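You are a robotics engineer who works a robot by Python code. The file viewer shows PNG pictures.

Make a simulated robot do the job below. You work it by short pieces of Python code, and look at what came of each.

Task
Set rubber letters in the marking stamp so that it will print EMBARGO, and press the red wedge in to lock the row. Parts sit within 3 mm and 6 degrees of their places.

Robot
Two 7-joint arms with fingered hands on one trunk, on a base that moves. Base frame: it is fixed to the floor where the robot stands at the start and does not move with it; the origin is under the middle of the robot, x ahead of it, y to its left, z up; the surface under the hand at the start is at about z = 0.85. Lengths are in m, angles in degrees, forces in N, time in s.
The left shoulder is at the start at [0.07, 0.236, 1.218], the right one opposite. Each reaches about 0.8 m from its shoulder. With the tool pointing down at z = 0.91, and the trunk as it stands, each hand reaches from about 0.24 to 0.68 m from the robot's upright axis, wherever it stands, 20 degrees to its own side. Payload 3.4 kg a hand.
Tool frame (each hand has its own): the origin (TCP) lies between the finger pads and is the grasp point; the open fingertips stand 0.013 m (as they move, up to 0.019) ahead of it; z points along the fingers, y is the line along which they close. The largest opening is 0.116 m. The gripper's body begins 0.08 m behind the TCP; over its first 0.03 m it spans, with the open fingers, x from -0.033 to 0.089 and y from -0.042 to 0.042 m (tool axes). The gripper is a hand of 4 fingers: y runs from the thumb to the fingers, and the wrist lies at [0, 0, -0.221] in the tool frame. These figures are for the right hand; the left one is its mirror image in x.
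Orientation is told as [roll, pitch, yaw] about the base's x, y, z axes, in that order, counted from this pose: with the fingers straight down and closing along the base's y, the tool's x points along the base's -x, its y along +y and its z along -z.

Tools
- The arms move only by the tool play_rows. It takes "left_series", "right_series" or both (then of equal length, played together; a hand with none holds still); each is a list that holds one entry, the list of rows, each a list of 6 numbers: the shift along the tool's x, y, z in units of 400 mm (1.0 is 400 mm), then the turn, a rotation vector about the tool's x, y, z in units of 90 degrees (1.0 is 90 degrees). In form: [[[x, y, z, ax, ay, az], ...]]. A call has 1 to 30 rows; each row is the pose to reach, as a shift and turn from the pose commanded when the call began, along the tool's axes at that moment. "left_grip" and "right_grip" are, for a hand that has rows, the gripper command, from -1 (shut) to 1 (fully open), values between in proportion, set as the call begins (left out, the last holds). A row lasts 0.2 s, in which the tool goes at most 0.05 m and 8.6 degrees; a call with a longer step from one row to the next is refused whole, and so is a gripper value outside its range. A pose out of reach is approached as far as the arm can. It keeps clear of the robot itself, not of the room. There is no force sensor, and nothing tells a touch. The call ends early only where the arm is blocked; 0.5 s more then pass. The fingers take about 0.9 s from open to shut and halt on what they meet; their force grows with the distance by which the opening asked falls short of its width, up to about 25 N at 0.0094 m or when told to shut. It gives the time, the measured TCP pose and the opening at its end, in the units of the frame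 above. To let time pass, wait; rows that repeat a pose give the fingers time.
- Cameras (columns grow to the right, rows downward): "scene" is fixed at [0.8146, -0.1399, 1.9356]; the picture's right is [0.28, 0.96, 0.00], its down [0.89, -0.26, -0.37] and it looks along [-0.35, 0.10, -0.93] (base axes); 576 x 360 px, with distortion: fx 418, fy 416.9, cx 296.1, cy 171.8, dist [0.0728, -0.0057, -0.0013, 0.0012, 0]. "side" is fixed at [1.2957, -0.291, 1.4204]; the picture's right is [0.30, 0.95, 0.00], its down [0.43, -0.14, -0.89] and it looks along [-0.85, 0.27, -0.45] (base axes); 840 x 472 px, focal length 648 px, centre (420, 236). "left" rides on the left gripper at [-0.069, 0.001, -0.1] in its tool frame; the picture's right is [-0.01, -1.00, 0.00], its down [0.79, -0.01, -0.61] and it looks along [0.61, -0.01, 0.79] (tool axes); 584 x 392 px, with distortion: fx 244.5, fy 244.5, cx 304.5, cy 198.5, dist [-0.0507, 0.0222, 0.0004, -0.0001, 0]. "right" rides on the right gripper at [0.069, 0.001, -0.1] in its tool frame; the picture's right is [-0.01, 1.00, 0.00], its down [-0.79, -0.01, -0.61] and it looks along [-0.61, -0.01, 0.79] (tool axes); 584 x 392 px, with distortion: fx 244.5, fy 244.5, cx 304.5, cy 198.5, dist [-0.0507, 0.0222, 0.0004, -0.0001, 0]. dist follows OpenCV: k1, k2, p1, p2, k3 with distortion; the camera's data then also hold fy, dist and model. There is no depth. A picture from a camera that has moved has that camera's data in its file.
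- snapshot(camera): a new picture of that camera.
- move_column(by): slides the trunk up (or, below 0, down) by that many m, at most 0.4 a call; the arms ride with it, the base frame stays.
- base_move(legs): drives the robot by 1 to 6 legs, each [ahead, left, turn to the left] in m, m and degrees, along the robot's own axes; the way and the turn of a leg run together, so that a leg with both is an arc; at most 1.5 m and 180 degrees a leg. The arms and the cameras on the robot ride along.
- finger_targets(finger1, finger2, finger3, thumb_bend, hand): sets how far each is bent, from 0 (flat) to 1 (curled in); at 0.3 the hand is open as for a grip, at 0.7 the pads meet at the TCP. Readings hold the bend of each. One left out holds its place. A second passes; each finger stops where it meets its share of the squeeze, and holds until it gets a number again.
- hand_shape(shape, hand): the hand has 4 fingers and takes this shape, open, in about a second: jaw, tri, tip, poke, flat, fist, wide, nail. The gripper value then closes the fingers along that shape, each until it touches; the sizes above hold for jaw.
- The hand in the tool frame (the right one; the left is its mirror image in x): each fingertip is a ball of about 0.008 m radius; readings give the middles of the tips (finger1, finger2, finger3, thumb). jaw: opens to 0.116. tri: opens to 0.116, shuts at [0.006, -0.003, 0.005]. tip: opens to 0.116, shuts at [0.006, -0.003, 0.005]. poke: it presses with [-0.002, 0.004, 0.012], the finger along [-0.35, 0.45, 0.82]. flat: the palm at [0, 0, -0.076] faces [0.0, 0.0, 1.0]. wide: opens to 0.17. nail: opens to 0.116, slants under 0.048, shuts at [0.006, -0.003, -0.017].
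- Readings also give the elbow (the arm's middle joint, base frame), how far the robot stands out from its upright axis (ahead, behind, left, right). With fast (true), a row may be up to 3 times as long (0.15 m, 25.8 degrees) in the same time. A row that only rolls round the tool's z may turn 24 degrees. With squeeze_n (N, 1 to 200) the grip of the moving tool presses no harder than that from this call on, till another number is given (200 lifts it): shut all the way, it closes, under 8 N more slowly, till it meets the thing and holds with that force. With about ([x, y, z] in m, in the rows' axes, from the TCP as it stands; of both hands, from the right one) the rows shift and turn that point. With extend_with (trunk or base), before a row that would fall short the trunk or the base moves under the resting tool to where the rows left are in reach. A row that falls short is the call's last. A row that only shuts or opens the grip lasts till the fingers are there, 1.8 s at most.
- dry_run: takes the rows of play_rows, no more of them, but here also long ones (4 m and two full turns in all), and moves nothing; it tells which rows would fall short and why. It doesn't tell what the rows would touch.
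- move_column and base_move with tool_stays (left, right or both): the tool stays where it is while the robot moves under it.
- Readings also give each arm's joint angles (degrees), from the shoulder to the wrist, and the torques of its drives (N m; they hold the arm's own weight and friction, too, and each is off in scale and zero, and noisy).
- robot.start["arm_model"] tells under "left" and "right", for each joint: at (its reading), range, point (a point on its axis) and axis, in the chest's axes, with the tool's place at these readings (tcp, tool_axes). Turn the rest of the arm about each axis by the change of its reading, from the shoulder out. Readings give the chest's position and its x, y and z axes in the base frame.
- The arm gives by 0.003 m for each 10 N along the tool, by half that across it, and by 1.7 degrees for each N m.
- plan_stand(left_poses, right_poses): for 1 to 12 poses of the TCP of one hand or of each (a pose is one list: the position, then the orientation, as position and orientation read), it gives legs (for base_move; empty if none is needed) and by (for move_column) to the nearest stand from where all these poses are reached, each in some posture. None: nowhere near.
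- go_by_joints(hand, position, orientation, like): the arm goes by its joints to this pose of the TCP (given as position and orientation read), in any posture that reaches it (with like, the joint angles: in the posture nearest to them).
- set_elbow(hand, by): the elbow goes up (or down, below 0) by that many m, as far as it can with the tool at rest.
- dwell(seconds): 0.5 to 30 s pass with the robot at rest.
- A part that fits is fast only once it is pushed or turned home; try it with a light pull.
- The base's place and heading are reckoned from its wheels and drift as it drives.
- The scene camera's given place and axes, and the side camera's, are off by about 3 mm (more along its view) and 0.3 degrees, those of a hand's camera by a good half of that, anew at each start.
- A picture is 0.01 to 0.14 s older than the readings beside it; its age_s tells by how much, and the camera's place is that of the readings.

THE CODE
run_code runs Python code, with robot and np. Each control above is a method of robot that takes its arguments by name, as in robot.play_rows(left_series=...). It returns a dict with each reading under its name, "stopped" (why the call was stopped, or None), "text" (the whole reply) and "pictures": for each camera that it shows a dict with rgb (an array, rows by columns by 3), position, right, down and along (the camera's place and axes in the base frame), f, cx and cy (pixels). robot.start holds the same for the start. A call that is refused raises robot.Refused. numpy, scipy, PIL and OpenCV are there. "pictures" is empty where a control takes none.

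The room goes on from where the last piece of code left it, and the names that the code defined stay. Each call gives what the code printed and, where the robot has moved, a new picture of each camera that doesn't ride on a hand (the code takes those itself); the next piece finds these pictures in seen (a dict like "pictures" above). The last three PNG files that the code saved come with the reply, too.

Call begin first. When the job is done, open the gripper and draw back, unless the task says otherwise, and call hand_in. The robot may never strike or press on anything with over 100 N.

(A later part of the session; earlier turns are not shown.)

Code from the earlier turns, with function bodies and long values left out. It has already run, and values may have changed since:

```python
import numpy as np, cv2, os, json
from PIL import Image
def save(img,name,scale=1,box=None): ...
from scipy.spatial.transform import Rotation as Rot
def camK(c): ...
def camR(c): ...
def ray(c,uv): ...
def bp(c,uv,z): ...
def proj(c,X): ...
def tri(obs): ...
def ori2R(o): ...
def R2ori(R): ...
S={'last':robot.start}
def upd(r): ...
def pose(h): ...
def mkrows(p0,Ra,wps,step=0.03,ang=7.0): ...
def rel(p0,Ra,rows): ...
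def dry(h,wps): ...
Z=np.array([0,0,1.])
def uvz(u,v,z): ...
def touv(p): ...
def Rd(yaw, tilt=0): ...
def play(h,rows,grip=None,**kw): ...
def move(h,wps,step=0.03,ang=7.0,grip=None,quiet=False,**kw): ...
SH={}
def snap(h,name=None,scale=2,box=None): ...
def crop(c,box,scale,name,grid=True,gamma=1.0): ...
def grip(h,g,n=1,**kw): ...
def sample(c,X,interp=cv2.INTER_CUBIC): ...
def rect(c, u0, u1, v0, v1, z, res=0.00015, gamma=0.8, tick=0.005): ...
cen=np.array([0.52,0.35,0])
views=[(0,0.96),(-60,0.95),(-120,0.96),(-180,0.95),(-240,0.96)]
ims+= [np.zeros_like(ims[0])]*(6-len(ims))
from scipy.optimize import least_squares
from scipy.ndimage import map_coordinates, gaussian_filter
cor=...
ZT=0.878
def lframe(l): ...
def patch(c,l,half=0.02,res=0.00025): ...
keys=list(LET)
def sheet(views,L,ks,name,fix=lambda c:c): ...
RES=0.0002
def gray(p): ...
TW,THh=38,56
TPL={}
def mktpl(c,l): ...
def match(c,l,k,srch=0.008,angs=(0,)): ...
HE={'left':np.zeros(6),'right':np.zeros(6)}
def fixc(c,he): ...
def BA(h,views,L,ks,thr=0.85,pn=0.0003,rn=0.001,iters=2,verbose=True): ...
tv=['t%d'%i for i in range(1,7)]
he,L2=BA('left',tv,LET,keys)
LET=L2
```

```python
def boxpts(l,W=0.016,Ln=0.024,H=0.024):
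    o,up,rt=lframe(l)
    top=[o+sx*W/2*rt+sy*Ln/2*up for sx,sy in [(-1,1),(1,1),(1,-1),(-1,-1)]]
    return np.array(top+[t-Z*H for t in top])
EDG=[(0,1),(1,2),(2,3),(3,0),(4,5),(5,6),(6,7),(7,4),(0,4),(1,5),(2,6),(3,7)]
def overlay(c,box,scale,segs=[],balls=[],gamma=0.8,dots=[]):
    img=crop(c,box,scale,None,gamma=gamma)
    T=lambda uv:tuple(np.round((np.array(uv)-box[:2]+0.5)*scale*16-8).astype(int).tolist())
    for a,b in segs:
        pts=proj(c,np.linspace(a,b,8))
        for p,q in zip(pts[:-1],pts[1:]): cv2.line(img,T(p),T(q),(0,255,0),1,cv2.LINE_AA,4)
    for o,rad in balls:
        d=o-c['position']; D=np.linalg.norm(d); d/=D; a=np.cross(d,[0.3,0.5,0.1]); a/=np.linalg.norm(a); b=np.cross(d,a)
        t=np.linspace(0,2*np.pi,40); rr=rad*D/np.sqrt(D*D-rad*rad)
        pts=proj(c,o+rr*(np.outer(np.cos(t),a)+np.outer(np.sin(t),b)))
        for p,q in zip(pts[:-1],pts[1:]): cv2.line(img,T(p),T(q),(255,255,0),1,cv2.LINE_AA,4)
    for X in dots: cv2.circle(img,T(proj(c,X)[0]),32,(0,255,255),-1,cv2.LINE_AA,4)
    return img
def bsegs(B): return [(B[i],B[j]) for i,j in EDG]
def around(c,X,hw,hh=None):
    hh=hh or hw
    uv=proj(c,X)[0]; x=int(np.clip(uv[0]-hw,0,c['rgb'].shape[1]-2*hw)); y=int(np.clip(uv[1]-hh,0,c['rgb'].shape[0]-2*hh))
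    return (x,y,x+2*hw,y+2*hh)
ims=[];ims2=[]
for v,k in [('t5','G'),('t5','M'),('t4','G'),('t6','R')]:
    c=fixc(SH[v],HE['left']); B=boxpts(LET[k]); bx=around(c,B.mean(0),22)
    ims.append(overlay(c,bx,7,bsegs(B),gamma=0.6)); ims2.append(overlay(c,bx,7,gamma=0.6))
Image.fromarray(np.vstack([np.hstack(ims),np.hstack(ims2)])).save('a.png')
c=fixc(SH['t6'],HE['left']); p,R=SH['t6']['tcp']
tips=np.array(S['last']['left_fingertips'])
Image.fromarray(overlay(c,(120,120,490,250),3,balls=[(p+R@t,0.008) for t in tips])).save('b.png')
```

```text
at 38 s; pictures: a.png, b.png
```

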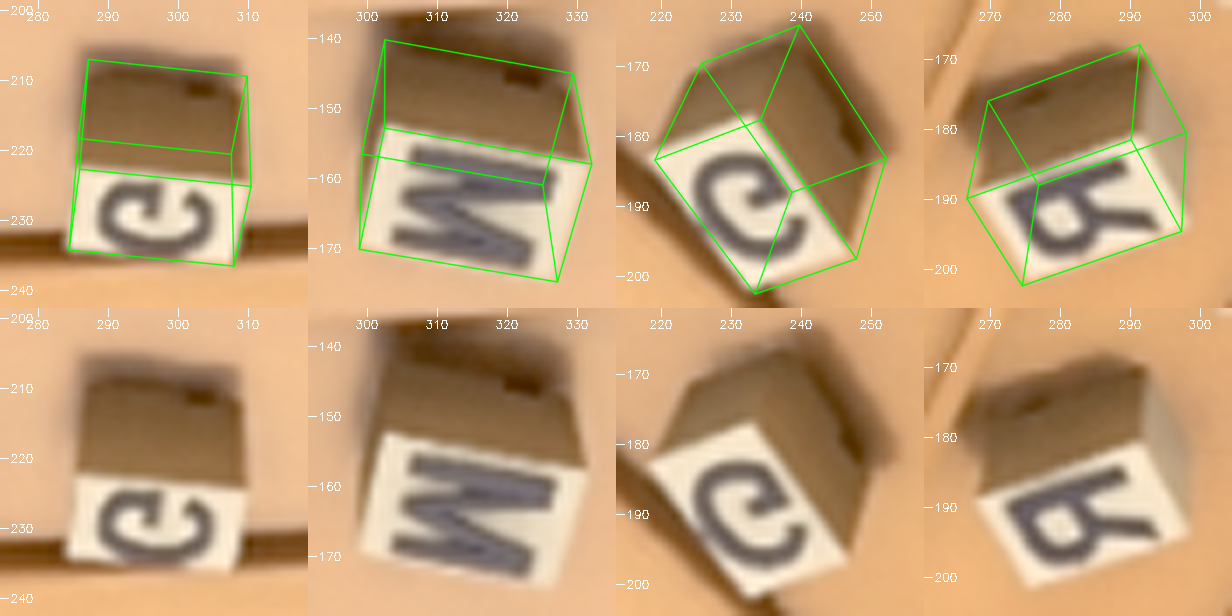

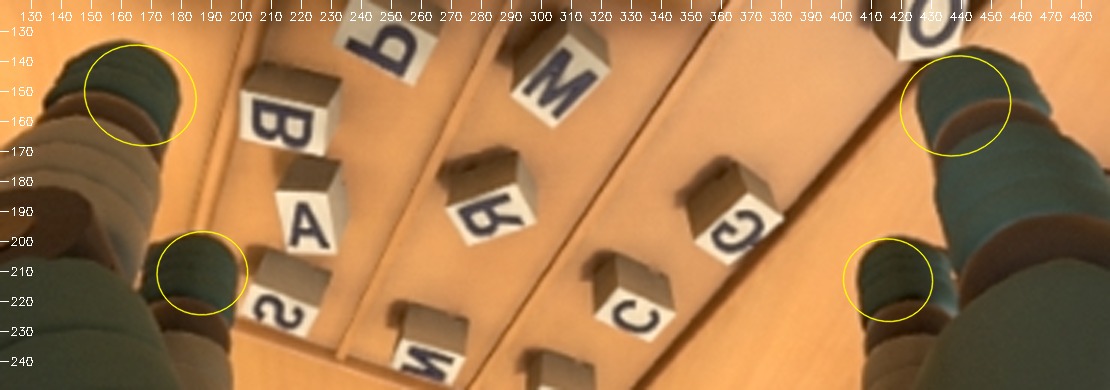

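```python
def ft(h,f1=None,f2=None,f3=None,th=None,show=True):
    a={k:float(v) for k,v in dict(finger1=f1,finger2=f2,finger3=f3,thumb_bend=th).items() if v is not None}
    r=upd(robot.finger_targets(hand=h,**a))
    if show: print(r[h+'_bend'],r[h+'_fingertips'],r[h+'_grip_width'])
    return r
for b in [0.15,0.0]:
    ft('right',None,b,b,None)
c=snap('right','r')
ft('right',0.6,None,None,0.6)
for b in [0.8,0.9,1.0]:
    r=ft('right',None,b,b,None)
c=snap('right','r2')
print(r['text'])
```

```text
[0.58, 0.32, 0.31, 0.58] [[0.0192, 0.0252, 0.0044], [-0.0182, 0.0642, 0.002], [-0.0192, -0.0645, 0.0024], [0.0195, -0.0253, 0.0048]] 0.0353
[0.58, 0.03, 0.02, 0.58] [[0.0192, 0.0252, 0.0044], [-0.0193, 0.0893, -0.0098], [-0.0185, -0.09, -0.0098], [0.0195, -0.0253, 0.0048]] 0.0353
[0.6, 0.01, 0.0, 0.6] [[0.0187, 0.0228, 0.0055], [-0.0192, 0.0909, -0.0113], [-0.0191, -0.091, -0.012], [0.0187, -0.0224, 0.0052]] 0.0306
[0.6, 0.47, 0.45, 0.6] [[0.0187, 0.0228, 0.0055], [-0.0197, 0.0412, 0.0099], [-0.019, -0.0432, 0.0111], [0.0187, -0.0224, 0.0052]] 0.0306
[0.6, 0.73, 0.69, 0.6] [[0.0187, 0.0228, 0.0055], [-0.0187, 0.0023, 0.002], [-0.0196, -0.0081, 0.0052], [0.0187, -0.0224, 0.0052]] 0.0306
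[0.6, 0.75, 0.69, 0.6] [[0.0187, 0.0228, 0.0055], [-0.0192, 0.0001, -0.0017], [-0.0197, -0.0087, 0.0063], [0.0187, -0.0224, 0.0052]] 0.0306
time: 46.2
left_position: [0.5067, 0.3745, 0.9601]
left_orientation: [0.4, 0.2, 119.9]
left_grip_width: 0.1159
left_shape: jaw
left_bend: [0.3, 0.3, 0.3, 0.3]
left_fingertips: [[-0.0185, 0.066, 0.0052], [0.0192, 0.0667, 0.0055], [0.0198, -0.0655, 0.0051], [-0.0181, -0.0654, 0.0042]]
left_joint angles: [28.0, 88.0, -35.3, 120.3, 85.1, -84.6, -118.6]
left_joint torques: [6.85, 7.04, 5.92, 0.22, -0.06, -0.01, -0.12]
left_elbow: [0.2346, 0.5086, 1.212]
right_position: [0.5471, -0.3626, 1.0513]
right_orientation: [-0.1, -0.3, 60.1]
right_grip_width: 0.0306
right_shape: fingers
right_bend: [0.6, 0.75, 0.69, 0.6]
right_fingertips: [[0.0187, 0.0228, 0.0055], [-0.0192, 0.0001, -0.0017], [-0.0197, -0.0087, 0.0063], [0.0187, -0.0224, 0.0052]]
right_joint angles: [107.3, 80.2, -100.0, 112.3, -84.6, 95.1, 62.1]
right_joint torques: [9.3, -3.14, 3.81, -0.29, -0.01, 0.01, -0.13]
right_elbow: [0.2743, -0.5009, 1.2406]
trunk travel left (down, up): [-0.731, 0.209]
robot x, y, heading: [0.13, 0.0045, 0.2]
stands out: [0.472, 0.263, 0.573, 0.565]
chest position: [0.1327, 0.0007, 1.2247]
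chest axes: [[1.0, 0.0023, -0.0019], [-0.0023, 1.0, 0.0], [0.0019, 0.0, 1.0]]
at 46 s; pictures: scene, side, r.png, r2.png
```

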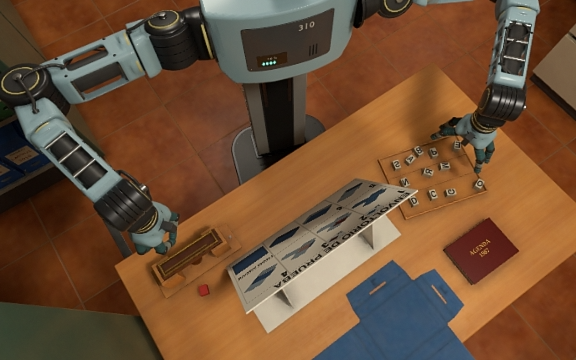

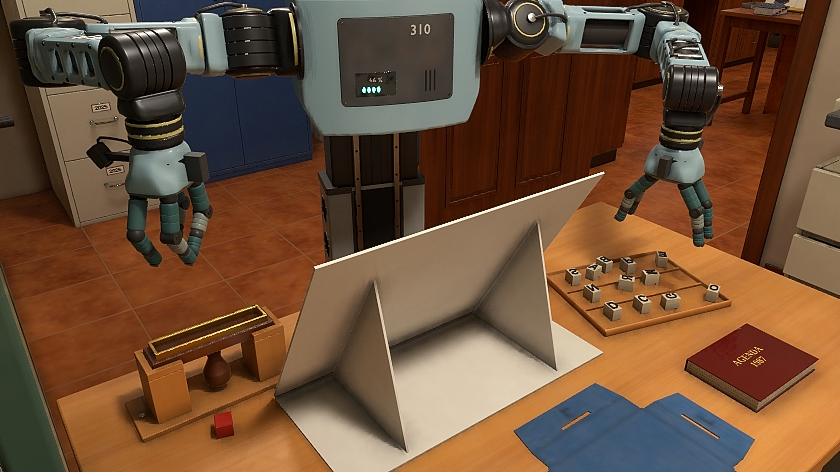

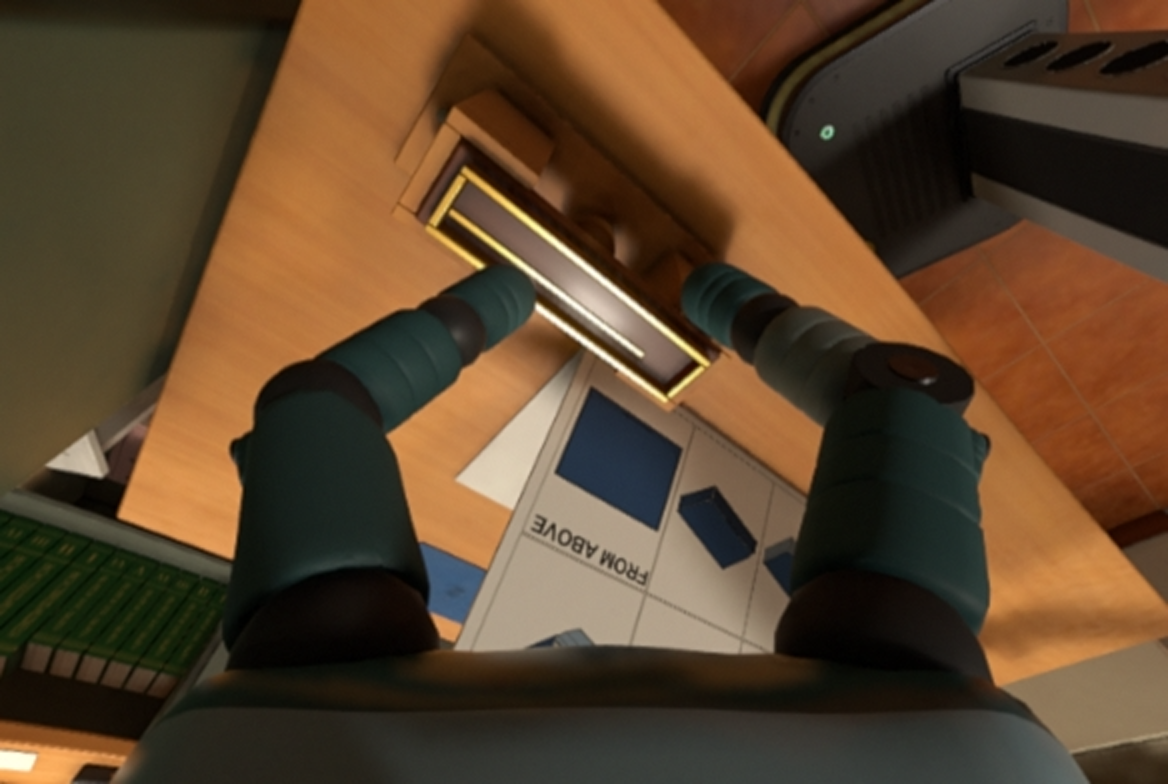

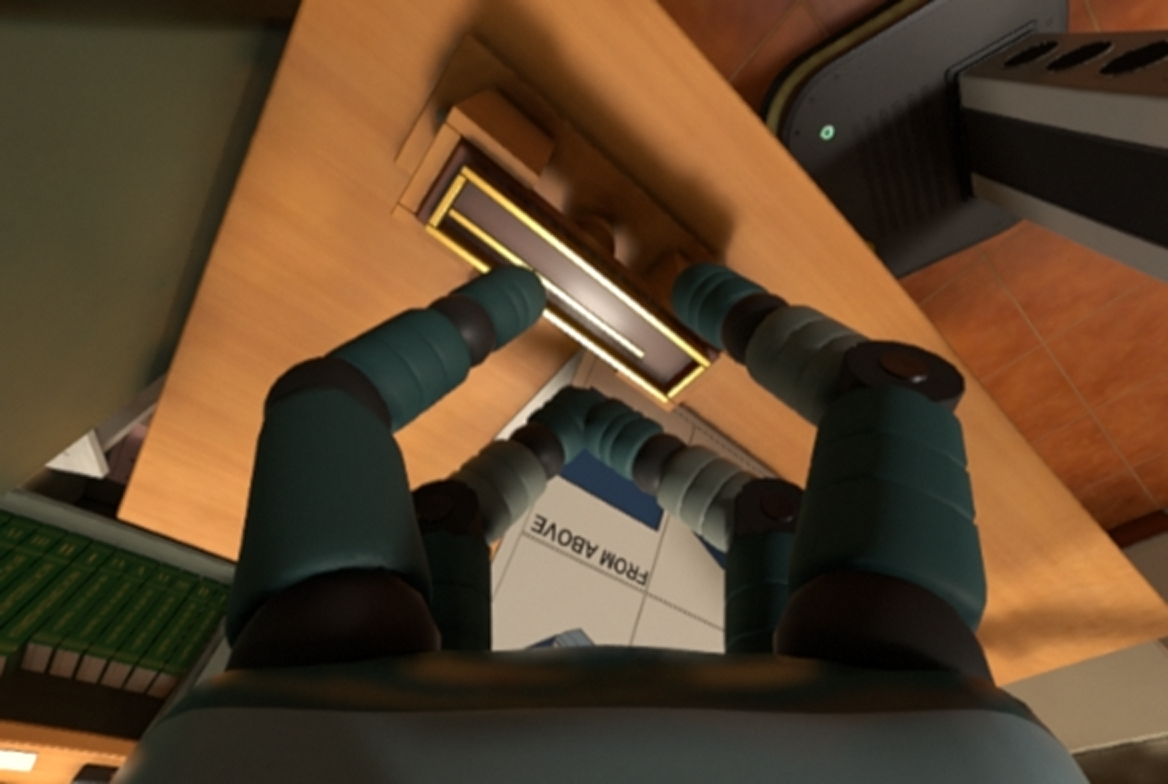

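```python
ft('right',0.58,0,0,0.58,show=False); ft('right',0.58,0,0,0.58,show=False); ft('right',0.58,0,0,0.58)
def plane(c,x0,x1,y0,y1,z,res=0.0005):
    xs=np.arange(x1,x0,-res); ys=np.arange(y1,y0,-res)
    X=np.stack(np.broadcast_arrays(xs[:,None],ys[None,:],z),-1)
    return sample(c,X)
def hp(p):
    g=np.log(gray(p)+5); return gaussian_filter(g,1.5)-gaussian_filter(g,6)
def zscan(va,vb,reg,zs,h='left'):
    out=[]
    for z in zs:
        a=hp(plane(fixc(SH[va],HE[h]),*reg,z)); b=hp(plane(fixc(SH[vb],HE[h]),*reg,z))
        out.append(np.corrcoef(a.ravel(),b.ravel())[0,1])
    i=np.argmax(out); return round(zs[i],4),round(out[i],2)
zs=np.arange(0.842,0.868,0.0005)
for reg in [(0.47,0.56,0.46,0.52),(0.63,0.655,0.25,0.40),(0.385,0.42,0.28,0.40)]:
    print(reg,[(a,b,zscan(a,b,reg,zs)) for a,b in [('t1','t2'),('t1','t4'),('t1','t5'),('t1','t6'),('t2','t5'),('t4','t6'),('t1','t3')]])
for nm,reg in [('divider',(0.548,0.562,0.37,0.41)),('front rim',(0.605,0.63,0.37,0.40))]:
    print(nm,[(a,b,zscan(a,b,reg,zs)) for a,b in [('t1','t2'),('t1','t6'),('t2','t6'),('t2','t3')]])
for v in [-0.02,-0.12,-0.22]:
    p=list(uvz(0.385,v,0.877)); q=list(uvz(0.385,v,0.95))
    print(v,robot.plan_stand(left_poses=[p+[0,0,-71],q+[0,0,-71],p+[0,0,109]],right_poses=[p+[0,0,109],q+[0,0,109]])['text'].replace('\n',' '))
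Image.fromarray(np.hstack([plane(fixc(SH[v],HE['left']),0.38,0.66,0.15,0.5,0.855) for v in ['t1','t5']])).save('a.png')
```

```text
[0.57, 0.0, 0.0, 0.57] [[0.0188, 0.0268, 0.0051], [-0.019, 0.092, -0.012], [-0.0193, -0.092, -0.0118], [0.019, -0.0271, 0.0056]] 0.0381
(0.47, 0.56, 0.46, 0.52) [('t1', 't2', (np.float64(0.8535), np.float64(0.04))), ('t1', 't4', (np.float64(0.86), np.float64(0.04))), ('t1', 't5', (np.float64(0.863), np.float64(0.05))), ('t1', 't6', (np.float64(0.868), np.float64(0.0))), ('t2', 't5', (np.float64(0.8575), np.float64(0.15))), ('t4', 't6', (np.float64(0.842), np.float64(0.02))), ('t1', 't3', (np.float64(0.842), np.float64(0.04)))]
numpy/lib/_function_base_impl.py:3065: RuntimeWarning: invalid value encountered in divide
  c /= stddev[:, None]
numpy/lib/_function_base_impl.py:3066: RuntimeWarning: invalid value encountered in divide
  c /= stddev[None, :]
(0.63, 0.655, 0.25, 0.4) [('t1', 't2', (np.float64(0.842), np.float64(nan))), ('t1', 't4', (np.float64(0.8425), np.float64(0.18))), ('t1', 't5', (np.float64(0.849), np.float64(0.31))), ('t1', 't6', (np.float64(0.842), np.float64(0.3))), ('t2', 't5', (np.float64(0.842), np.float64(nan))), ('t4', 't6', (np.float64(0.842), np.float64(0.37))), ('t1', 't3', (np.float64(0.846), np.float64(0.03)))]
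(0.385, 0.42, 0.28, 0.4) [('t1', 't2', (np.float64(0.8535), np.float64(0.44))), ('t1', 't4', (np.float64(0.842), np.float64(0.01))), ('t1', 't5', (np.float64(0.8495), np.float64(0.07))), ('t1', 't6', (np.float64(0.843), np.float64(0.1))), ('t2', 't5', (np.float64(0.8535), np.float64(0.09))), ('t4', 't6', (np.float64(0.842), np.float64(0.09))), ('t1', 't3', (np.float64(0.842), np.float64(0.06)))]
divider [('t1', 't2', (np.float64(0.8625), np.float64(0.73))), ('t1', 't6', (np.float64(0.8625), np.float64(0.86))), ('t2', 't6', (np.float64(0.8535), np.float64(0.74))), ('t2', 't3', (np.float64(0.863), np.float64(0.83)))]
front rim [('t1', 't2', (np.float64(0.8615), np.float64(0.28))), ('t1', 't6', (np.float64(0.8625), np.float64(0.87))), ('t2', 't6', (np.float64(0.862), np.float64(0.24))), ('t2', 't3', (np.float64(0.862), np.float64(0.18)))]
-0.02 legs: [] by: 0.1
-0.12 legs: [] by: 0.0
-0.22 legs: [] by: 0.0
at 50 s; pictures: scene, side, a.png
```

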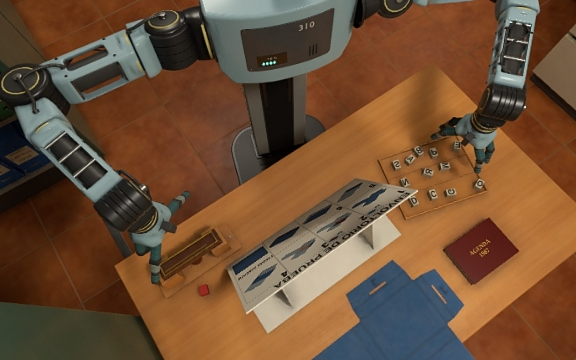

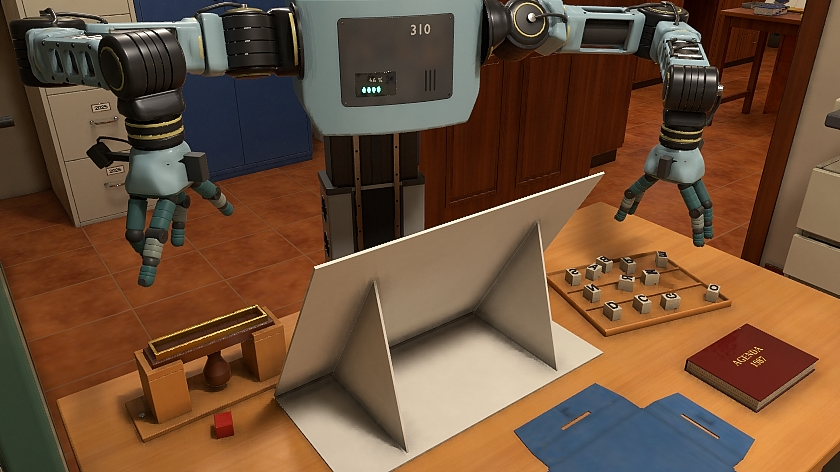

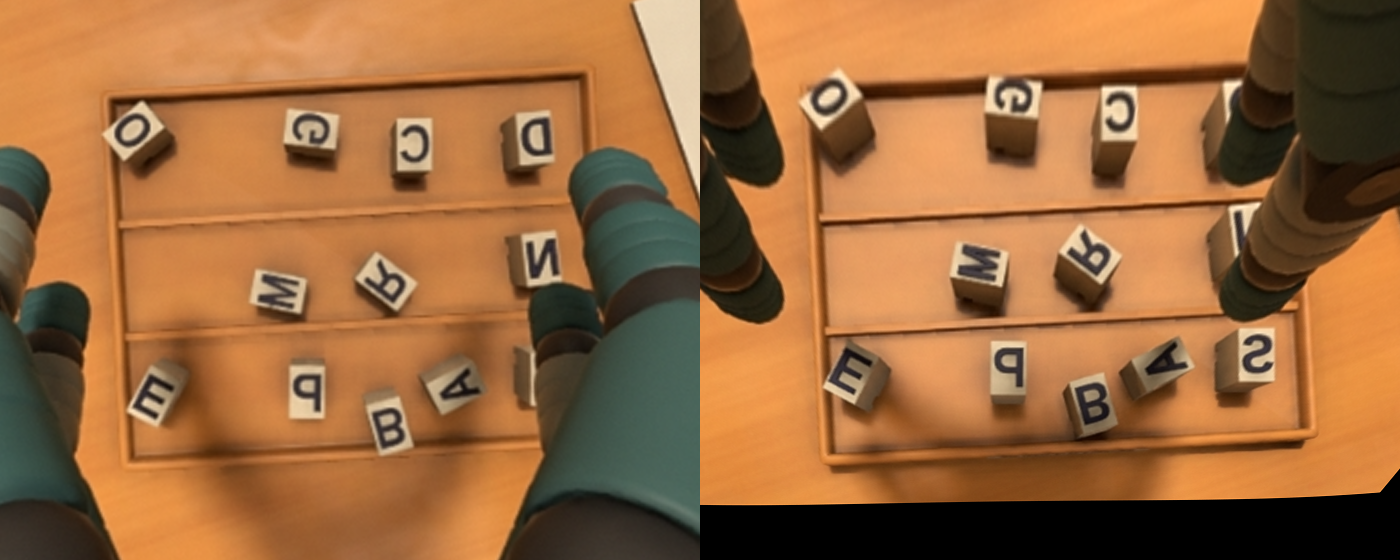

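```python
OFF={'left':np.array([-0.019,0,0.005]),'right':np.array([0.019,0,0.005])}
TILT={'left':15,'right':-15}
def gpose(h,g,yaw,tilt=None):
    R=Rd(yaw,TILT[h] if tilt is None else tilt); return (np.array(g)-R@OFF[h],R)
def gnow(h):
    p,R=pose(h); return p+R@OFF[h]
def yawnow(h):
    R=pose(h)[1]; return np.degrees(np.arctan2(-R[0,1],R[1,1]))
YAW={'left':-240.,'right':60.}
def gmove(h,pts,step=0.03,ang=7.0,settle=0,check=True,quiet=False,tilt=None):
    # pts: list of (grasp point, unwrapped yaw)
    wps=[];g0=gnow(h);y0=YAW[h]
    for g,y in pts:
        g=np.array(g); n=max(1,int(np.ceil(abs(y-y0)/45)))
        for i in range(1,n+1): wps.append(gpose(h,g0+(g-g0)*i/n,y0+(y-y0)*i/n,tilt))
        g0,y0=g,y
    if check:
        t=dry(h,wps)
        if not t.startswith('every'): raise RuntimeError(t)
    r=move(h,wps,step,ang,quiet=True); YAW[h]=y0
    if r.get('stopped'): raise RuntimeError(r['stopped'])
    for i in range(settle):
        p,R=pose(h)
        if np.linalg.norm(p-wps[-1][0])<0.0004 and np.linalg.norm(Rot.from_matrix(R@wps[-1][1].T).as_rotvec(degrees=True))<0.3: break
        r=move(h,[wps[-1]],quiet=True)
    p,R=pose(h)
    if not quiet: print(h,'g(uv)',touv(gnow(h)),'err',np.round((gnow(h)-g0)*1e3,1),'rot',np.round(Rot.from_matrix(R@wps[-1][1].T).as_rotvec(degrees=True),1),'w',r[h+'_grip_width'],'q',r[h+'_joint angles'])
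    return r
def look(h,name=None):
    c=snap(h)
    if name: SH[name]=c
    return fixc(c,HE[h])
def tipballs(h):
    p,R=pose(h); return [(p+R@np.array(t),0.008) for t in S['last'][h+'_fingertips']]
ft('left',0.56,0,0,0.56)
k='E'; yaw=LET[k][3]+90-360
gmove('left',[(np.r_[LET[k][:2],0.95],yaw),(np.r_[LET[k][:2],0.905],yaw)],settle=1)
c=look('left','h')
m=match(c,LET[k],k,angs=np.arange(-3,3.1,0.5)); print(m,LET[k])
Image.fromarray(overlay(c,(180,60,430,260),4,bsegs(boxpts(LET[k],H=0.022)),tipballs('left'))).save('a.png')
```

```text
[0.5, 0.0, 0.0, 0.56] [[-0.0184, 0.0367, 0.0078], [0.0191, 0.0921, -0.0116], [0.0184, -0.0921, -0.0127], [-0.0186, -0.0285, 0.0046]] 0.0502
left g(uv) [0.5773 0.2413 0.9041] err [-0.7 -0.2 -0.9] rot [ 0.  -0.1 -0.1] w 0.042 q [23.4, 100.7, -48.2, 128.8, 65.9, -67.1, 12.1]
(np.float32(0.8713488), array([0.4698, 0.415 , 0.8773]), np.float64(150.98525048116235)) [  0.4688   0.4155   0.8773 151.4853]
at 57 s; pictures: scene, side, a.png
```

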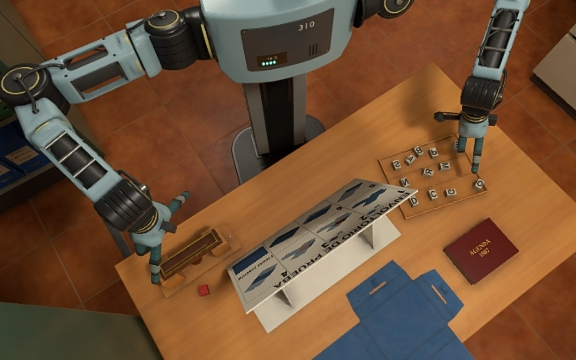

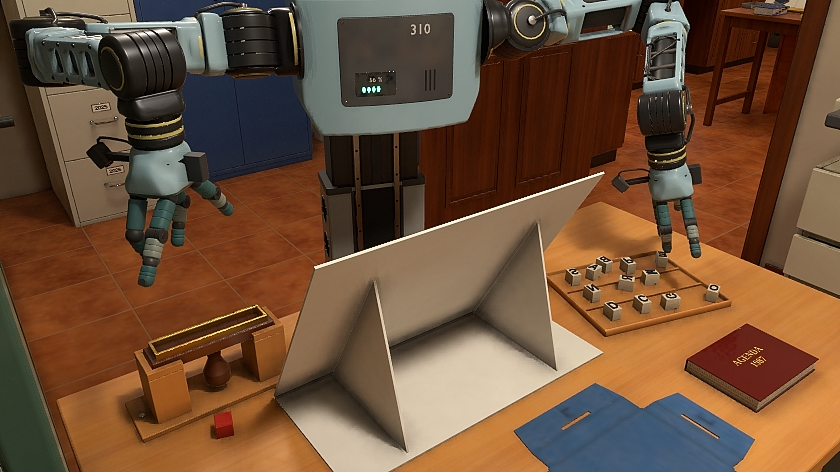

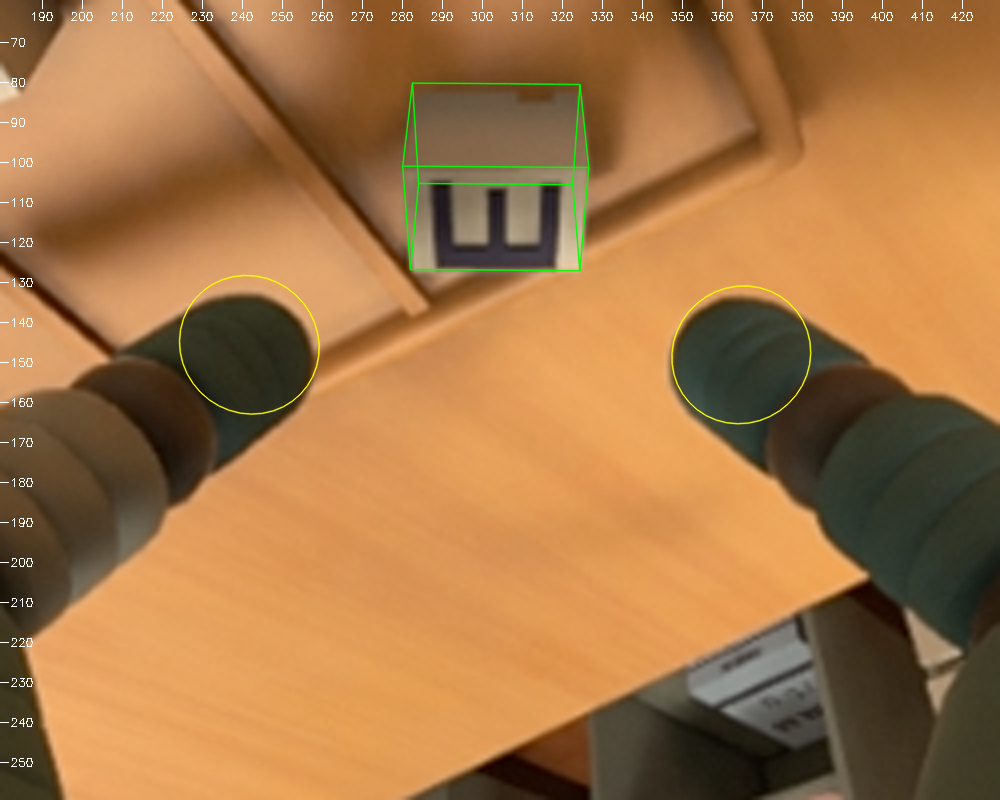

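```python
g=np.r_[(m[1][:2]+LET[k][:2])/2,0.8718]
gmove('left',[(g,yaw)],step=0.012,settle=1)
c=look('left','h1')
m=match(c,LET[k],k,angs=np.arange(-3,3.1,0.5)); print(m)
a=overlay(c,(230,90,380,210),4,bsegs(boxpts(LET[k],H=0.022)),tipballs('left'))
ft('left',0.70,None,None,0.70)
r=upd(robot.dwell(seconds=0.5)); print(r['left_bend'],r['left_fingertips'],r['left_grip_width'])
c=look('left','h2')
b=overlay(c,(230,90,380,210),4,bsegs(boxpts(LET[k],H=0.022)),tipballs('left'))
gmove('left',[(g+Z*0.04,yaw)],step=0.012)
c=look('left','h3')
l=LET[k].copy(); l[2]+=0.04
d=overlay(c,(230,90,380,210),4,bsegs(boxpts(l,H=0.022)),tipballs('left'))
e=overlay(c,(230,90,380,210),4)
Image.fromarray(np.vstack([np.hstack([a,b]),np.hstack([d,e])])).save('a.png')
```

```text
left g(uv) [0.5796 0.2413 0.872 ] err [1.  0.8 0.2] rot [-0.  -0.   0.2] w 0.042 q [20.8, 96.1, -50.0, 125.8, 60.6, -65.9, 14.0]
(np.float32(0.82678986), array([0.4679, 0.4151, 0.8773]), np.float64(151.98525048116235))
[0.54, 0.0, 0.0, 0.73] [[-0.0195, 0.0294, 0.0091], [0.0191, 0.0921, -0.0116], [0.0184, -0.0921, -0.0127], [-0.0179, -0.0043, 0.0023]] 0.0201
[0.54, 0.0, 0.0, 0.73] [[-0.0195, 0.0294, 0.0091], [0.0191, 0.0921, -0.0116], [0.0184, -0.0921, -0.0127], [-0.0179, -0.0043, 0.0023]] 0.0201
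left g(uv) [0.5799 0.2401 0.9106] err [ 1.6 -0.3 -1.2] rot [-0.1  0.   0.3] w 0.0202 q [23.7, 101.0, -47.1, 129.2, 67.2, -68.2, 12.0]
at 62 s; pictures: scene, side, a.png
```

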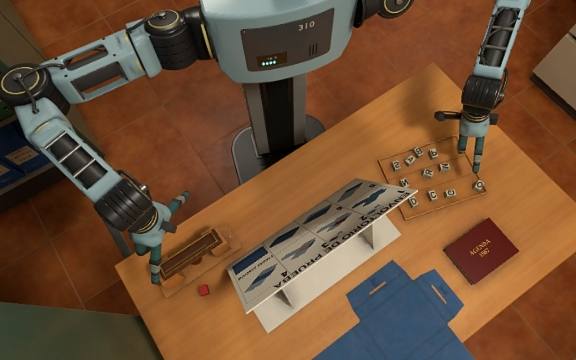

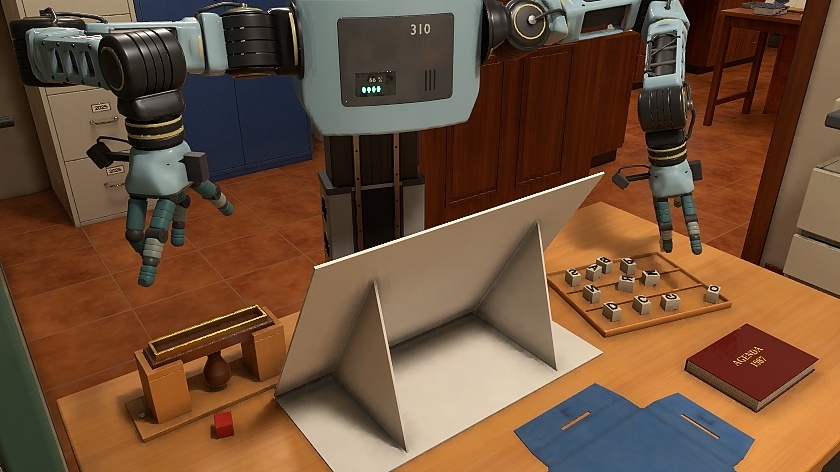

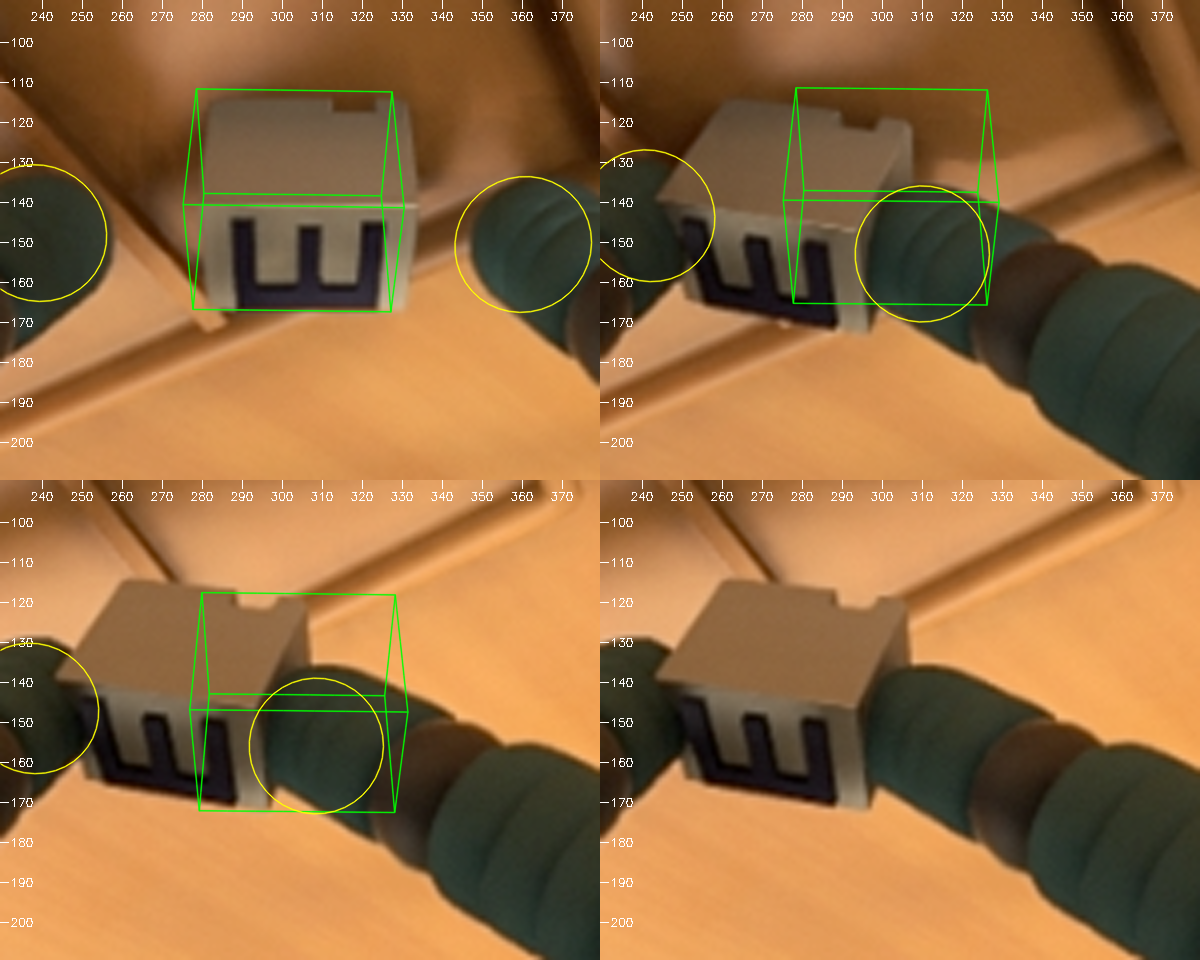

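```python
LW,LL,LH=0.016,0.024,0.022
def boxlocal(W=None,Ln=None,H=None):
    W=W or LW;Ln=Ln or LL;H=H or LH
    top=[[sx*W/2,sy*Ln/2,0] for sx,sy in [(-1,1),(1,1),(1,-1),(-1,-1)]]
    return np.array(top+[[x,y,-H] for x,y,_ in top])
def l2T(l):
    o,up,rt=lframe(l); return o,np.c_[rt,up,Z]
FACES={'top':([0,1,2,3],[0,0,1]),'bot':([4,5,6,7],[0,0,-1]),'up':([0,1,5,4],[0,1,0]),'dn':([3,2,6,7],[0,-1,0]),'rt':([1,2,6,5],[1,0,0]),'lf':([0,3,7,4],[-1,0,0])}
def visedges(c,o,R,Bl):
    B=o+Bl@R.T; out=set()
    for f,(idx,n) in FACES.items():
        v=c['position']-B[idx].mean(0)
        if (R@np.array(n))@v/np.linalg.norm(v)>0.06:
            for a,b in zip(idx,idx[1:]+idx[:1]): out.add((min(a,b),max(a,b)))
    return sorted(out)
def vsegs(c,T,Bl=None):
    Bl=boxlocal() if Bl is None else Bl
    B=T[0]+Bl@T[1].T
    return [(B[a],B[b]) for a,b in visedges(c,T[0],T[1],Bl)]
def pnp(c,pts,uvs,T0):
    def f(x): return (proj(c,T0[0]+x[:3]+np.array(pts)@(T0[1]@Rot.from_rotvec(x[3:]).as_matrix()).T)-uvs).ravel()
    so=least_squares(f,np.zeros(6),x_scale=[1e-3]*3+[0.05]*3); x=so.x
    return (T0[0]+x[:3],T0[1]@Rot.from_rotvec(x[3:]).as_matrix()),so.fun
def intool(h,T):
    p,R=pose(h); return (R.T@(T[0]-p),R.T@T[1])
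def inworld(h,Tt):
    p,R=pose(h); return (p+R@Tt[0],R@Tt[1])
def descr(T):
    o,R=T; yaw=np.degrees(np.arctan2(R[1,1],R[0,1]))
    Ry=l2T([0,0,0,yaw])[1]; t=Rot.from_matrix(Ry.T@R).as_rotvec(degrees=True)
    return 'uvz %s yaw %.1f tilt(about rt,up) %.1f %.1f'%(np.round(touv(o)*1e3,1),yaw,t[0],t[1])
Bl=boxlocal()
uv=(np.array([(657,680),(862,707),(868,808),(722,579),(905,600)])-[600,480])/4-0.5+[230,90]
T,res=pnp(c,Bl[[3,0,1,7,4]],uv,l2T(l)); print(descr(T),res)
Tt=intool('left',T); print(Tt)
Image.fromarray(overlay(c,(230,90,380,210),6,vsegs(c,T),tipballs('left'))).save('a.png')
```

```text
uvz [589.1 230.2 914.1] yaw 153.5 tilt(about rt,up) 12.5 -2.5 [ 0.4291  0.0528 -0.0502 -0.264  -0.2349  0.6573  0.0714 -0.0658 -0.239  -0.3658]
(array([-0.0181,  0.0135,  0.0016]), array([[ 0.9764,  0.0273,  0.2143],
       [-0.0205, -0.9758,  0.2176],
       [ 0.2151, -0.2168, -0.9522]]))
at 62 s; pictures: a.png
```

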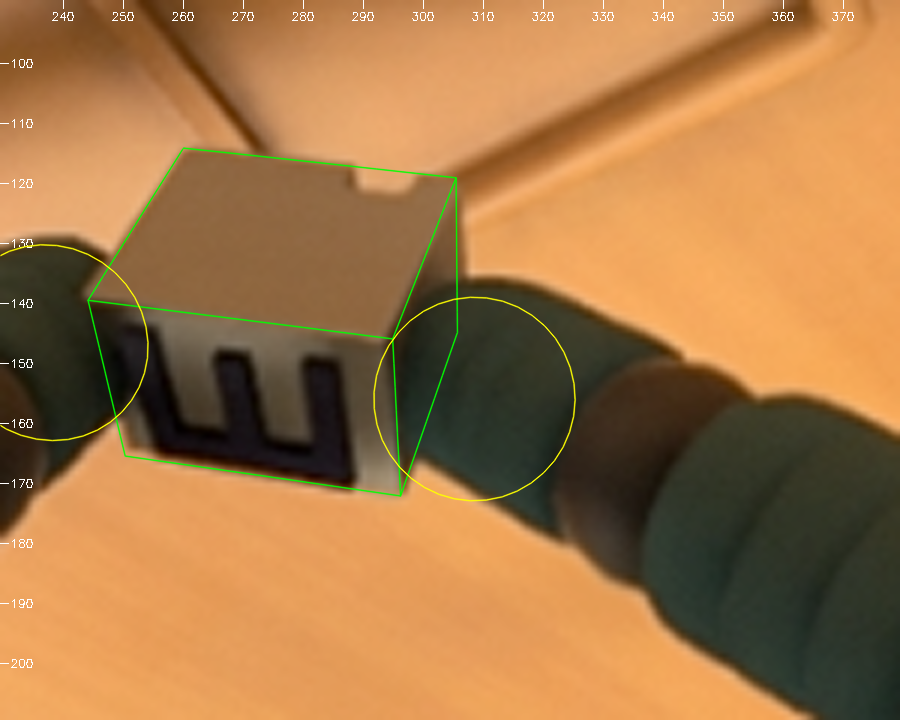

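```python
def pose_for(Tt,Tw):
    R=Tw[1]@Tt[1].T; return (Tw[0]-R@Tt[0],R)
gmove('left',[(np.r_[g[:2],0.95],yaw),(uvz(0.46,0.2,0.95),-251.1),(uvz(0.385,0.05,0.95),-251.1),(uvz(0.385,-0.10,0.94),-251.1)])
wp=pose_for(Tt,l2T(np.r_[uvz(0.385,-0.10,0.892),18.9]))
print(dry('left',[wp]))
move('left',[wp]); move('left',[wp])
c=look('left','h')
T=inworld('left',Tt); print(descr(T))
Image.fromarray(overlay(c,(150,40,450,260),3,vsegs(c,T),tipballs('left'))).save('a.png')
```

```text
Traceback (most recent call last):
  File "code20", line 4, in <module>
    gmove('left',[(np.r_[g[:2],0.95],yaw),(uvz(0.46,0.2,0.95),-251.1),(uvz(0.385,0.05,0.95),-251.1),(uvz(0.385,-0.10,0.94),-251.1)])
    ~~~~~^^^^^^^^^^^^^^^^^^^^^^^^^^^^^^^^^^^^^^^^^^^^^^^^^^^^^^^^^^^^^^^^^^^^^^^^^^^^^^^^^^^^^^^^^^^^^^^^^^^^^^^^^^^^^^^^^^^^^^^^^^^
  File "code17", line 20, in gmove
    if not t.startswith('every'): raise RuntimeError(t)
                                  ^^^^^^^^^^^^^^^^^^^^^
RuntimeError: left hand would fall short: row 6, 7, 8, 9, 10, 11, 12, 13, 14 (row 6: joint 4 at its end (1 is at the shoulder); short by 0.014 m and 10.0 degrees; another posture of the arm reaches the last pose; with extend_with the robot looks for a place from which the rows are in reach)
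left fingertips at the last pose, as now bent (base frame): [[0.365, 0.018, 0.935], [0.317, -0.031, 0.965], [0.491, 0.028, 0.966], [0.397, 0.03, 0.942]]
at 62 s; pictures: scene, side
```

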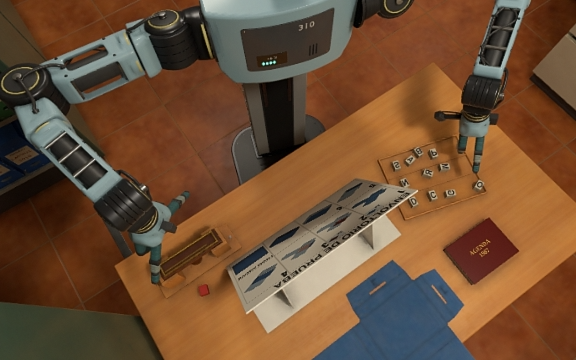

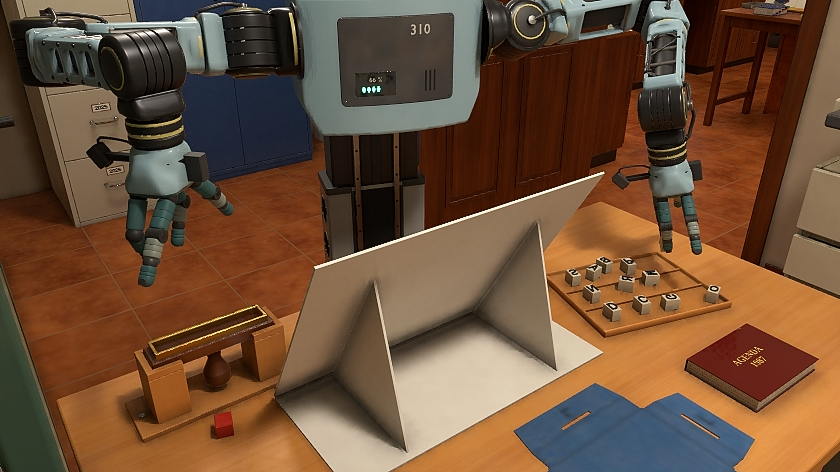

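```python
r=upd(robot.move_column(by=0.10)); print(r['left_position'],r['right_position'],r['chest position'])
gmove('left',[(np.r_[g[:2],0.93],yaw),(uvz(0.50,0.2,0.93),-251.1),(uvz(0.40,0.06,0.92),-251.1),(uvz(0.385,-0.10,0.92),-251.1)])
wp=pose_for(Tt,l2T(np.r_[uvz(0.385,-0.10,0.892),18.9]))
print(dry('left',[wp]))
move('left',[wp]); move('left',[wp])
c=look('left','h')
T=inworld('left',Tt); print(descr(T))
Image.fromarray(overlay(c,(150,40,450,260),3,vsegs(c,T),tipballs('left'))).save('a.png')
```

```text
[0.4774, 0.4295, 1.0207] [0.5471, -0.3615, 1.1501] [0.1328, 0.0014, 1.3233]
Traceback (most recent call last):
  File "code21", line 3, in <module>
    gmove('left',[(np.r_[g[:2],0.93],yaw),(uvz(0.50,0.2,0.93),-251.1),(uvz(0.40,0.06,0.92),-251.1),(uvz(0.385,-0.10,0.92),-251.1)])
    ~~~~~^^^^^^^^^^^^^^^^^^^^^^^^^^^^^^^^^^^^^^^^^^^^^^^^^^^^^^^^^^^^^^^^^^^^^^^^^^^^^^^^^^^^^^^^^^^^^^^^^^^^^^^^^^^^^^^^^^^^^^^^^^
  File "code17", line 20, in gmove
    if not t.startswith('every'): raise RuntimeError(t)
                                  ^^^^^^^^^^^^^^^^^^^^^
RuntimeError: left hand would fall short: row 12 (row 12: joint 4 at its end (1 is at the shoulder); short by 0.023 m and 0.0 degrees; another posture of the arm reaches the last pose; with extend_with the robot looks for a place from which the rows are in reach)
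left fingertips at the last pose, as now bent (base frame): [[0.366, 0.019, 0.914], [0.318, -0.03, 0.944], [0.492, 0.029, 0.945], [0.399, 0.031, 0.921]]
at 64 s; pictures: scene, side
```

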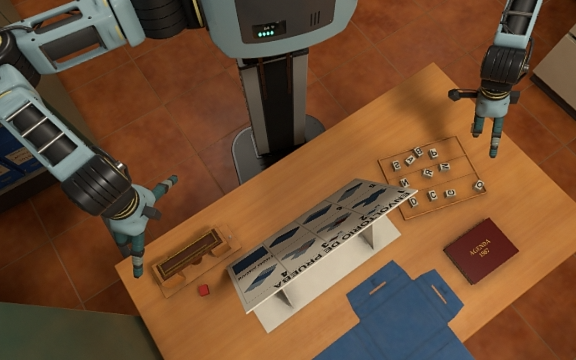

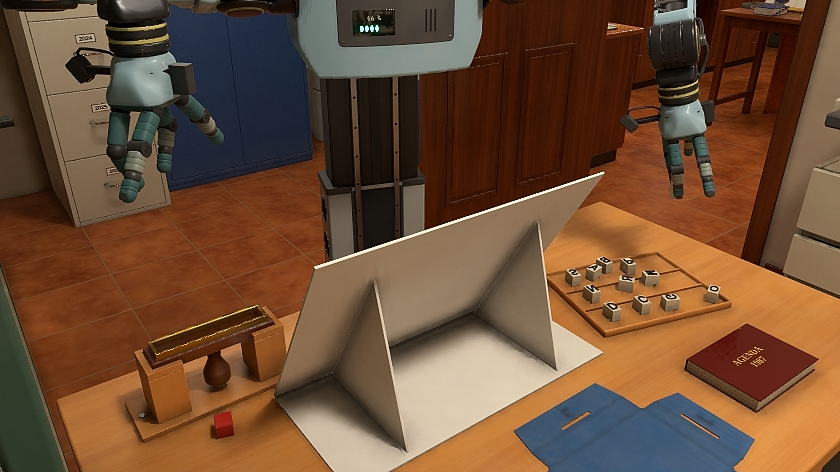

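```python
r=upd(robot.move_column(by=0.03)); print(r['left_position'],r['right_position'],r['chest position'])
gmove('left',[(np.r_[g[:2],0.93],yaw),(uvz(0.50,0.2,0.93),-251.1),(uvz(0.425,0.07,0.915),-251.1),(uvz(0.39,-0.02,0.91),-251.1),(uvz(0.385,-0.10,0.915),-251.1)])
wp=pose_for(Tt,l2T(np.r_[uvz(0.385,-0.10,0.892),18.9]))
print(dry('left',[wp]))
move('left',[wp]); move('left',[wp])
c=look('left','h')
T=inworld('left',Tt); print(descr(T))
Image.fromarray(overlay(c,(150,40,450,260),3,vsegs(c,T),tipballs('left'))).save('a.png')
```

```text
[0.4771, 0.4298, 1.051] [0.5478, -0.3624, 1.1814] [0.132, 0.0015, 1.3521]
left g(uv) [ 0.3855 -0.1002  0.9178] err [0.6 0.  2.8] rot [0.1 0.1 0.2] w 0.0198 q [15.4, 30.8, -66.7, 123.0, 26.1, -84.1, -88.9]
every row is in reach
left fingertips at the last pose, as now bent (base frame): [[0.379, 0.024, 0.885], [0.338, -0.022, 0.927], [0.509, 0.032, 0.888], [0.412, 0.035, 0.886]]
left pos [0.4145 0.0172 0.8934] err mm [-1.1 -0.8 -1. ] rot err [-0.24 -0.27 -0.17] w 0.0194 q [17.7, 27.9, -61.6, 109.0, 43.0, -81.5, -99.4]
left pos [0.4171 0.018  0.8929] err mm [ 1.5 -0.  -1.5] rot err [ 0.09  0.27 -0.15] w 0.0194 q [18.1, 27.9, -61.3, 108.6, 43.7, -81.9, -99.7]
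uvz [ 386.5 -100.5  890.6] yaw 18.7 tilt(about rt,up) -0.2 0.2
at 76 s; pictures: scene, side, a.png
```

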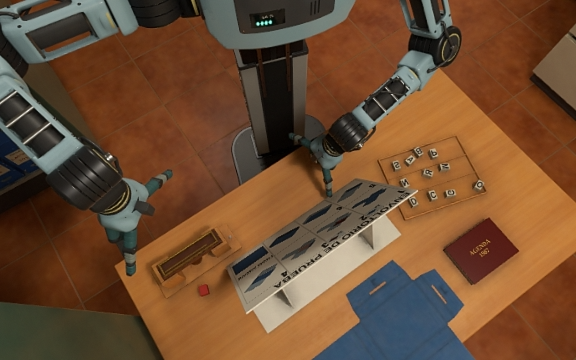

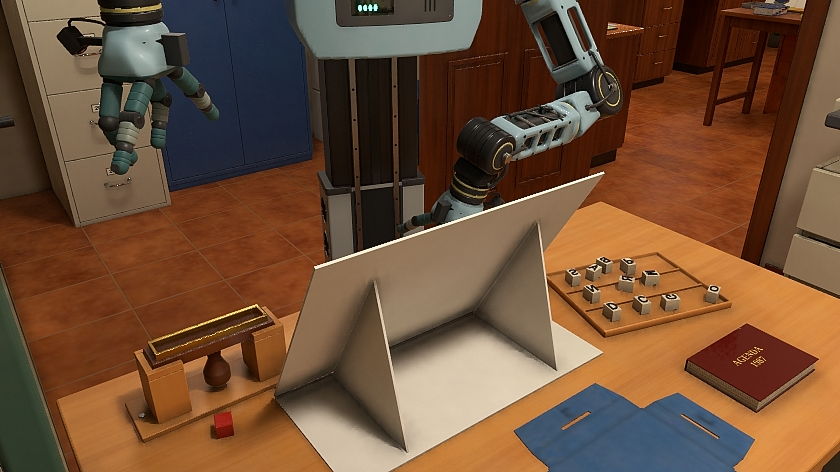

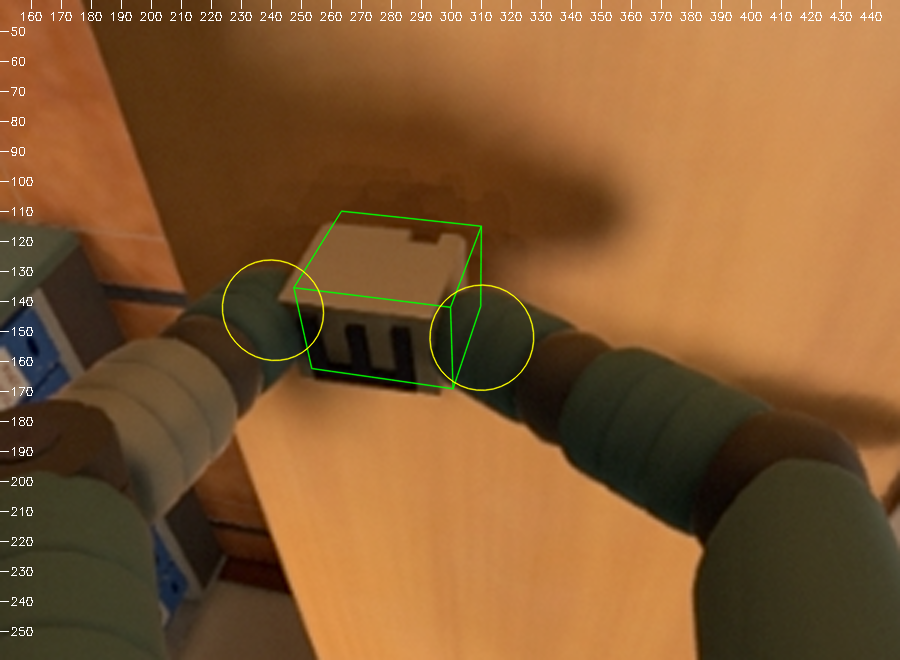

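```python
for n,c_ in SH.items():
    p,R=c_['tcp']; print(n,np.round(R.T@(c_['position']-p)*1e3,1),np.round(R.T@c_['along'],4),np.round(R.T@c_['right'],4))
print(S['last']['left_position'])
for i in range(3):
    r=upd(robot.dwell(seconds=0.5)); c_=snap('left'); p,R=c_['tcp']
    print(r['left_position'],r['left_orientation'],r['chest position'],c_['position'],np.round(R.T@(c_['position']-p)*1e3,1))
print(robot.snapshot(camera='left').keys())
```

```text
s1 [  70.2    2.4 -101.6] [-0.6082 -0.0034  0.7938] [-0.0077  0.9999 -0.0014]
s2 [  69.9    1.3 -100.4] [-0.6082 -0.0065  0.7938] [-0.0084  1.      0.0019]
s3 [  70.9    0.6 -100.7] [-0.6093 -0.005   0.793 ] [-0.0097  0.9999 -0.0011]
s4 [  69.5   -0.6 -101. ] [-0.6087 -0.0065  0.7934] [-0.0104  1.      0.0002]
t1 [ -69.1    1.  -102.1] [ 0.6071 -0.0029  0.7947] [-0.0094 -1.      0.0034]
r [  68.8   -0.1 -101.3] [-0.6054 -0.0048  0.7959] [-0.0088  0.9999 -0.0008]
t2 [ -67.7   -1.3 -102.2] [ 0.6063 -0.0042  0.7951] [-0.01   -0.9999  0.0022]
t3 [ -68.1   -0.3 -100.3] [ 0.6087 -0.0038  0.7935] [-0.0082 -1.      0.0016]
t4 [ -70.8    1.4 -101.6] [ 0.6072 -0.0046  0.7945] [-0.0071 -1.     -0.0004]
t5 [ -68.7    2.8 -100.1] [ 0.6059 -0.0043  0.7955] [-0.0075 -0.9999  0.0003]
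t6 [ -70.2    1.2 -101.8] [ 0.606  -0.004   0.7955] [-0.0077 -0.9999  0.0008]
r2 [  68.7   -0.1 -101.3] [-0.6054 -0.0047  0.7959] [-0.0088  0.9999 -0.0008]
h [ -68.8    1.8 -101.3] [ 0.6089 -0.0054  0.7932] [-0.0085 -1.     -0.0003]
h1 [ -69.3    0.4 -102. ] [ 0.6067 -0.0079  0.7949] [-0.0124 -0.9999 -0.0004]
h2 [ -70.     0.5 -103.6] [ 0.6074 -0.0057  0.7944] [-0.0084 -1.     -0.0008]
h3 [ -71.2   -0.3 -102.9] [ 0.6074 -0.0048  0.7944] [-0.0074 -1.0001 -0.0003]
[0.4171, 0.018, 0.8929]
[0.4171, 0.018, 0.893] [13.1, 12.2, 110.4] [0.1332, -0.0, 1.3546] [0.4062 0.1079 0.9753] [ -68.7    1.9 -101.3]
[0.417, 0.0179, 0.893] [13.1, 12.2, 110.4] [0.1333, -0.0, 1.3546] [0.4062 0.1079 0.9753] [ -68.7    1.8 -101.3]
[0.4171, 0.0179, 0.893] [13.1, 12.2, 110.4] [0.1333, -0.0, 1.3546] [0.4062 0.1079 0.9753] [ -68.8    1.8 -101.3]
dict_keys(['stopped', 'text', 'taken', 'pictures'])
at 78 s; pictures: scene, side
```

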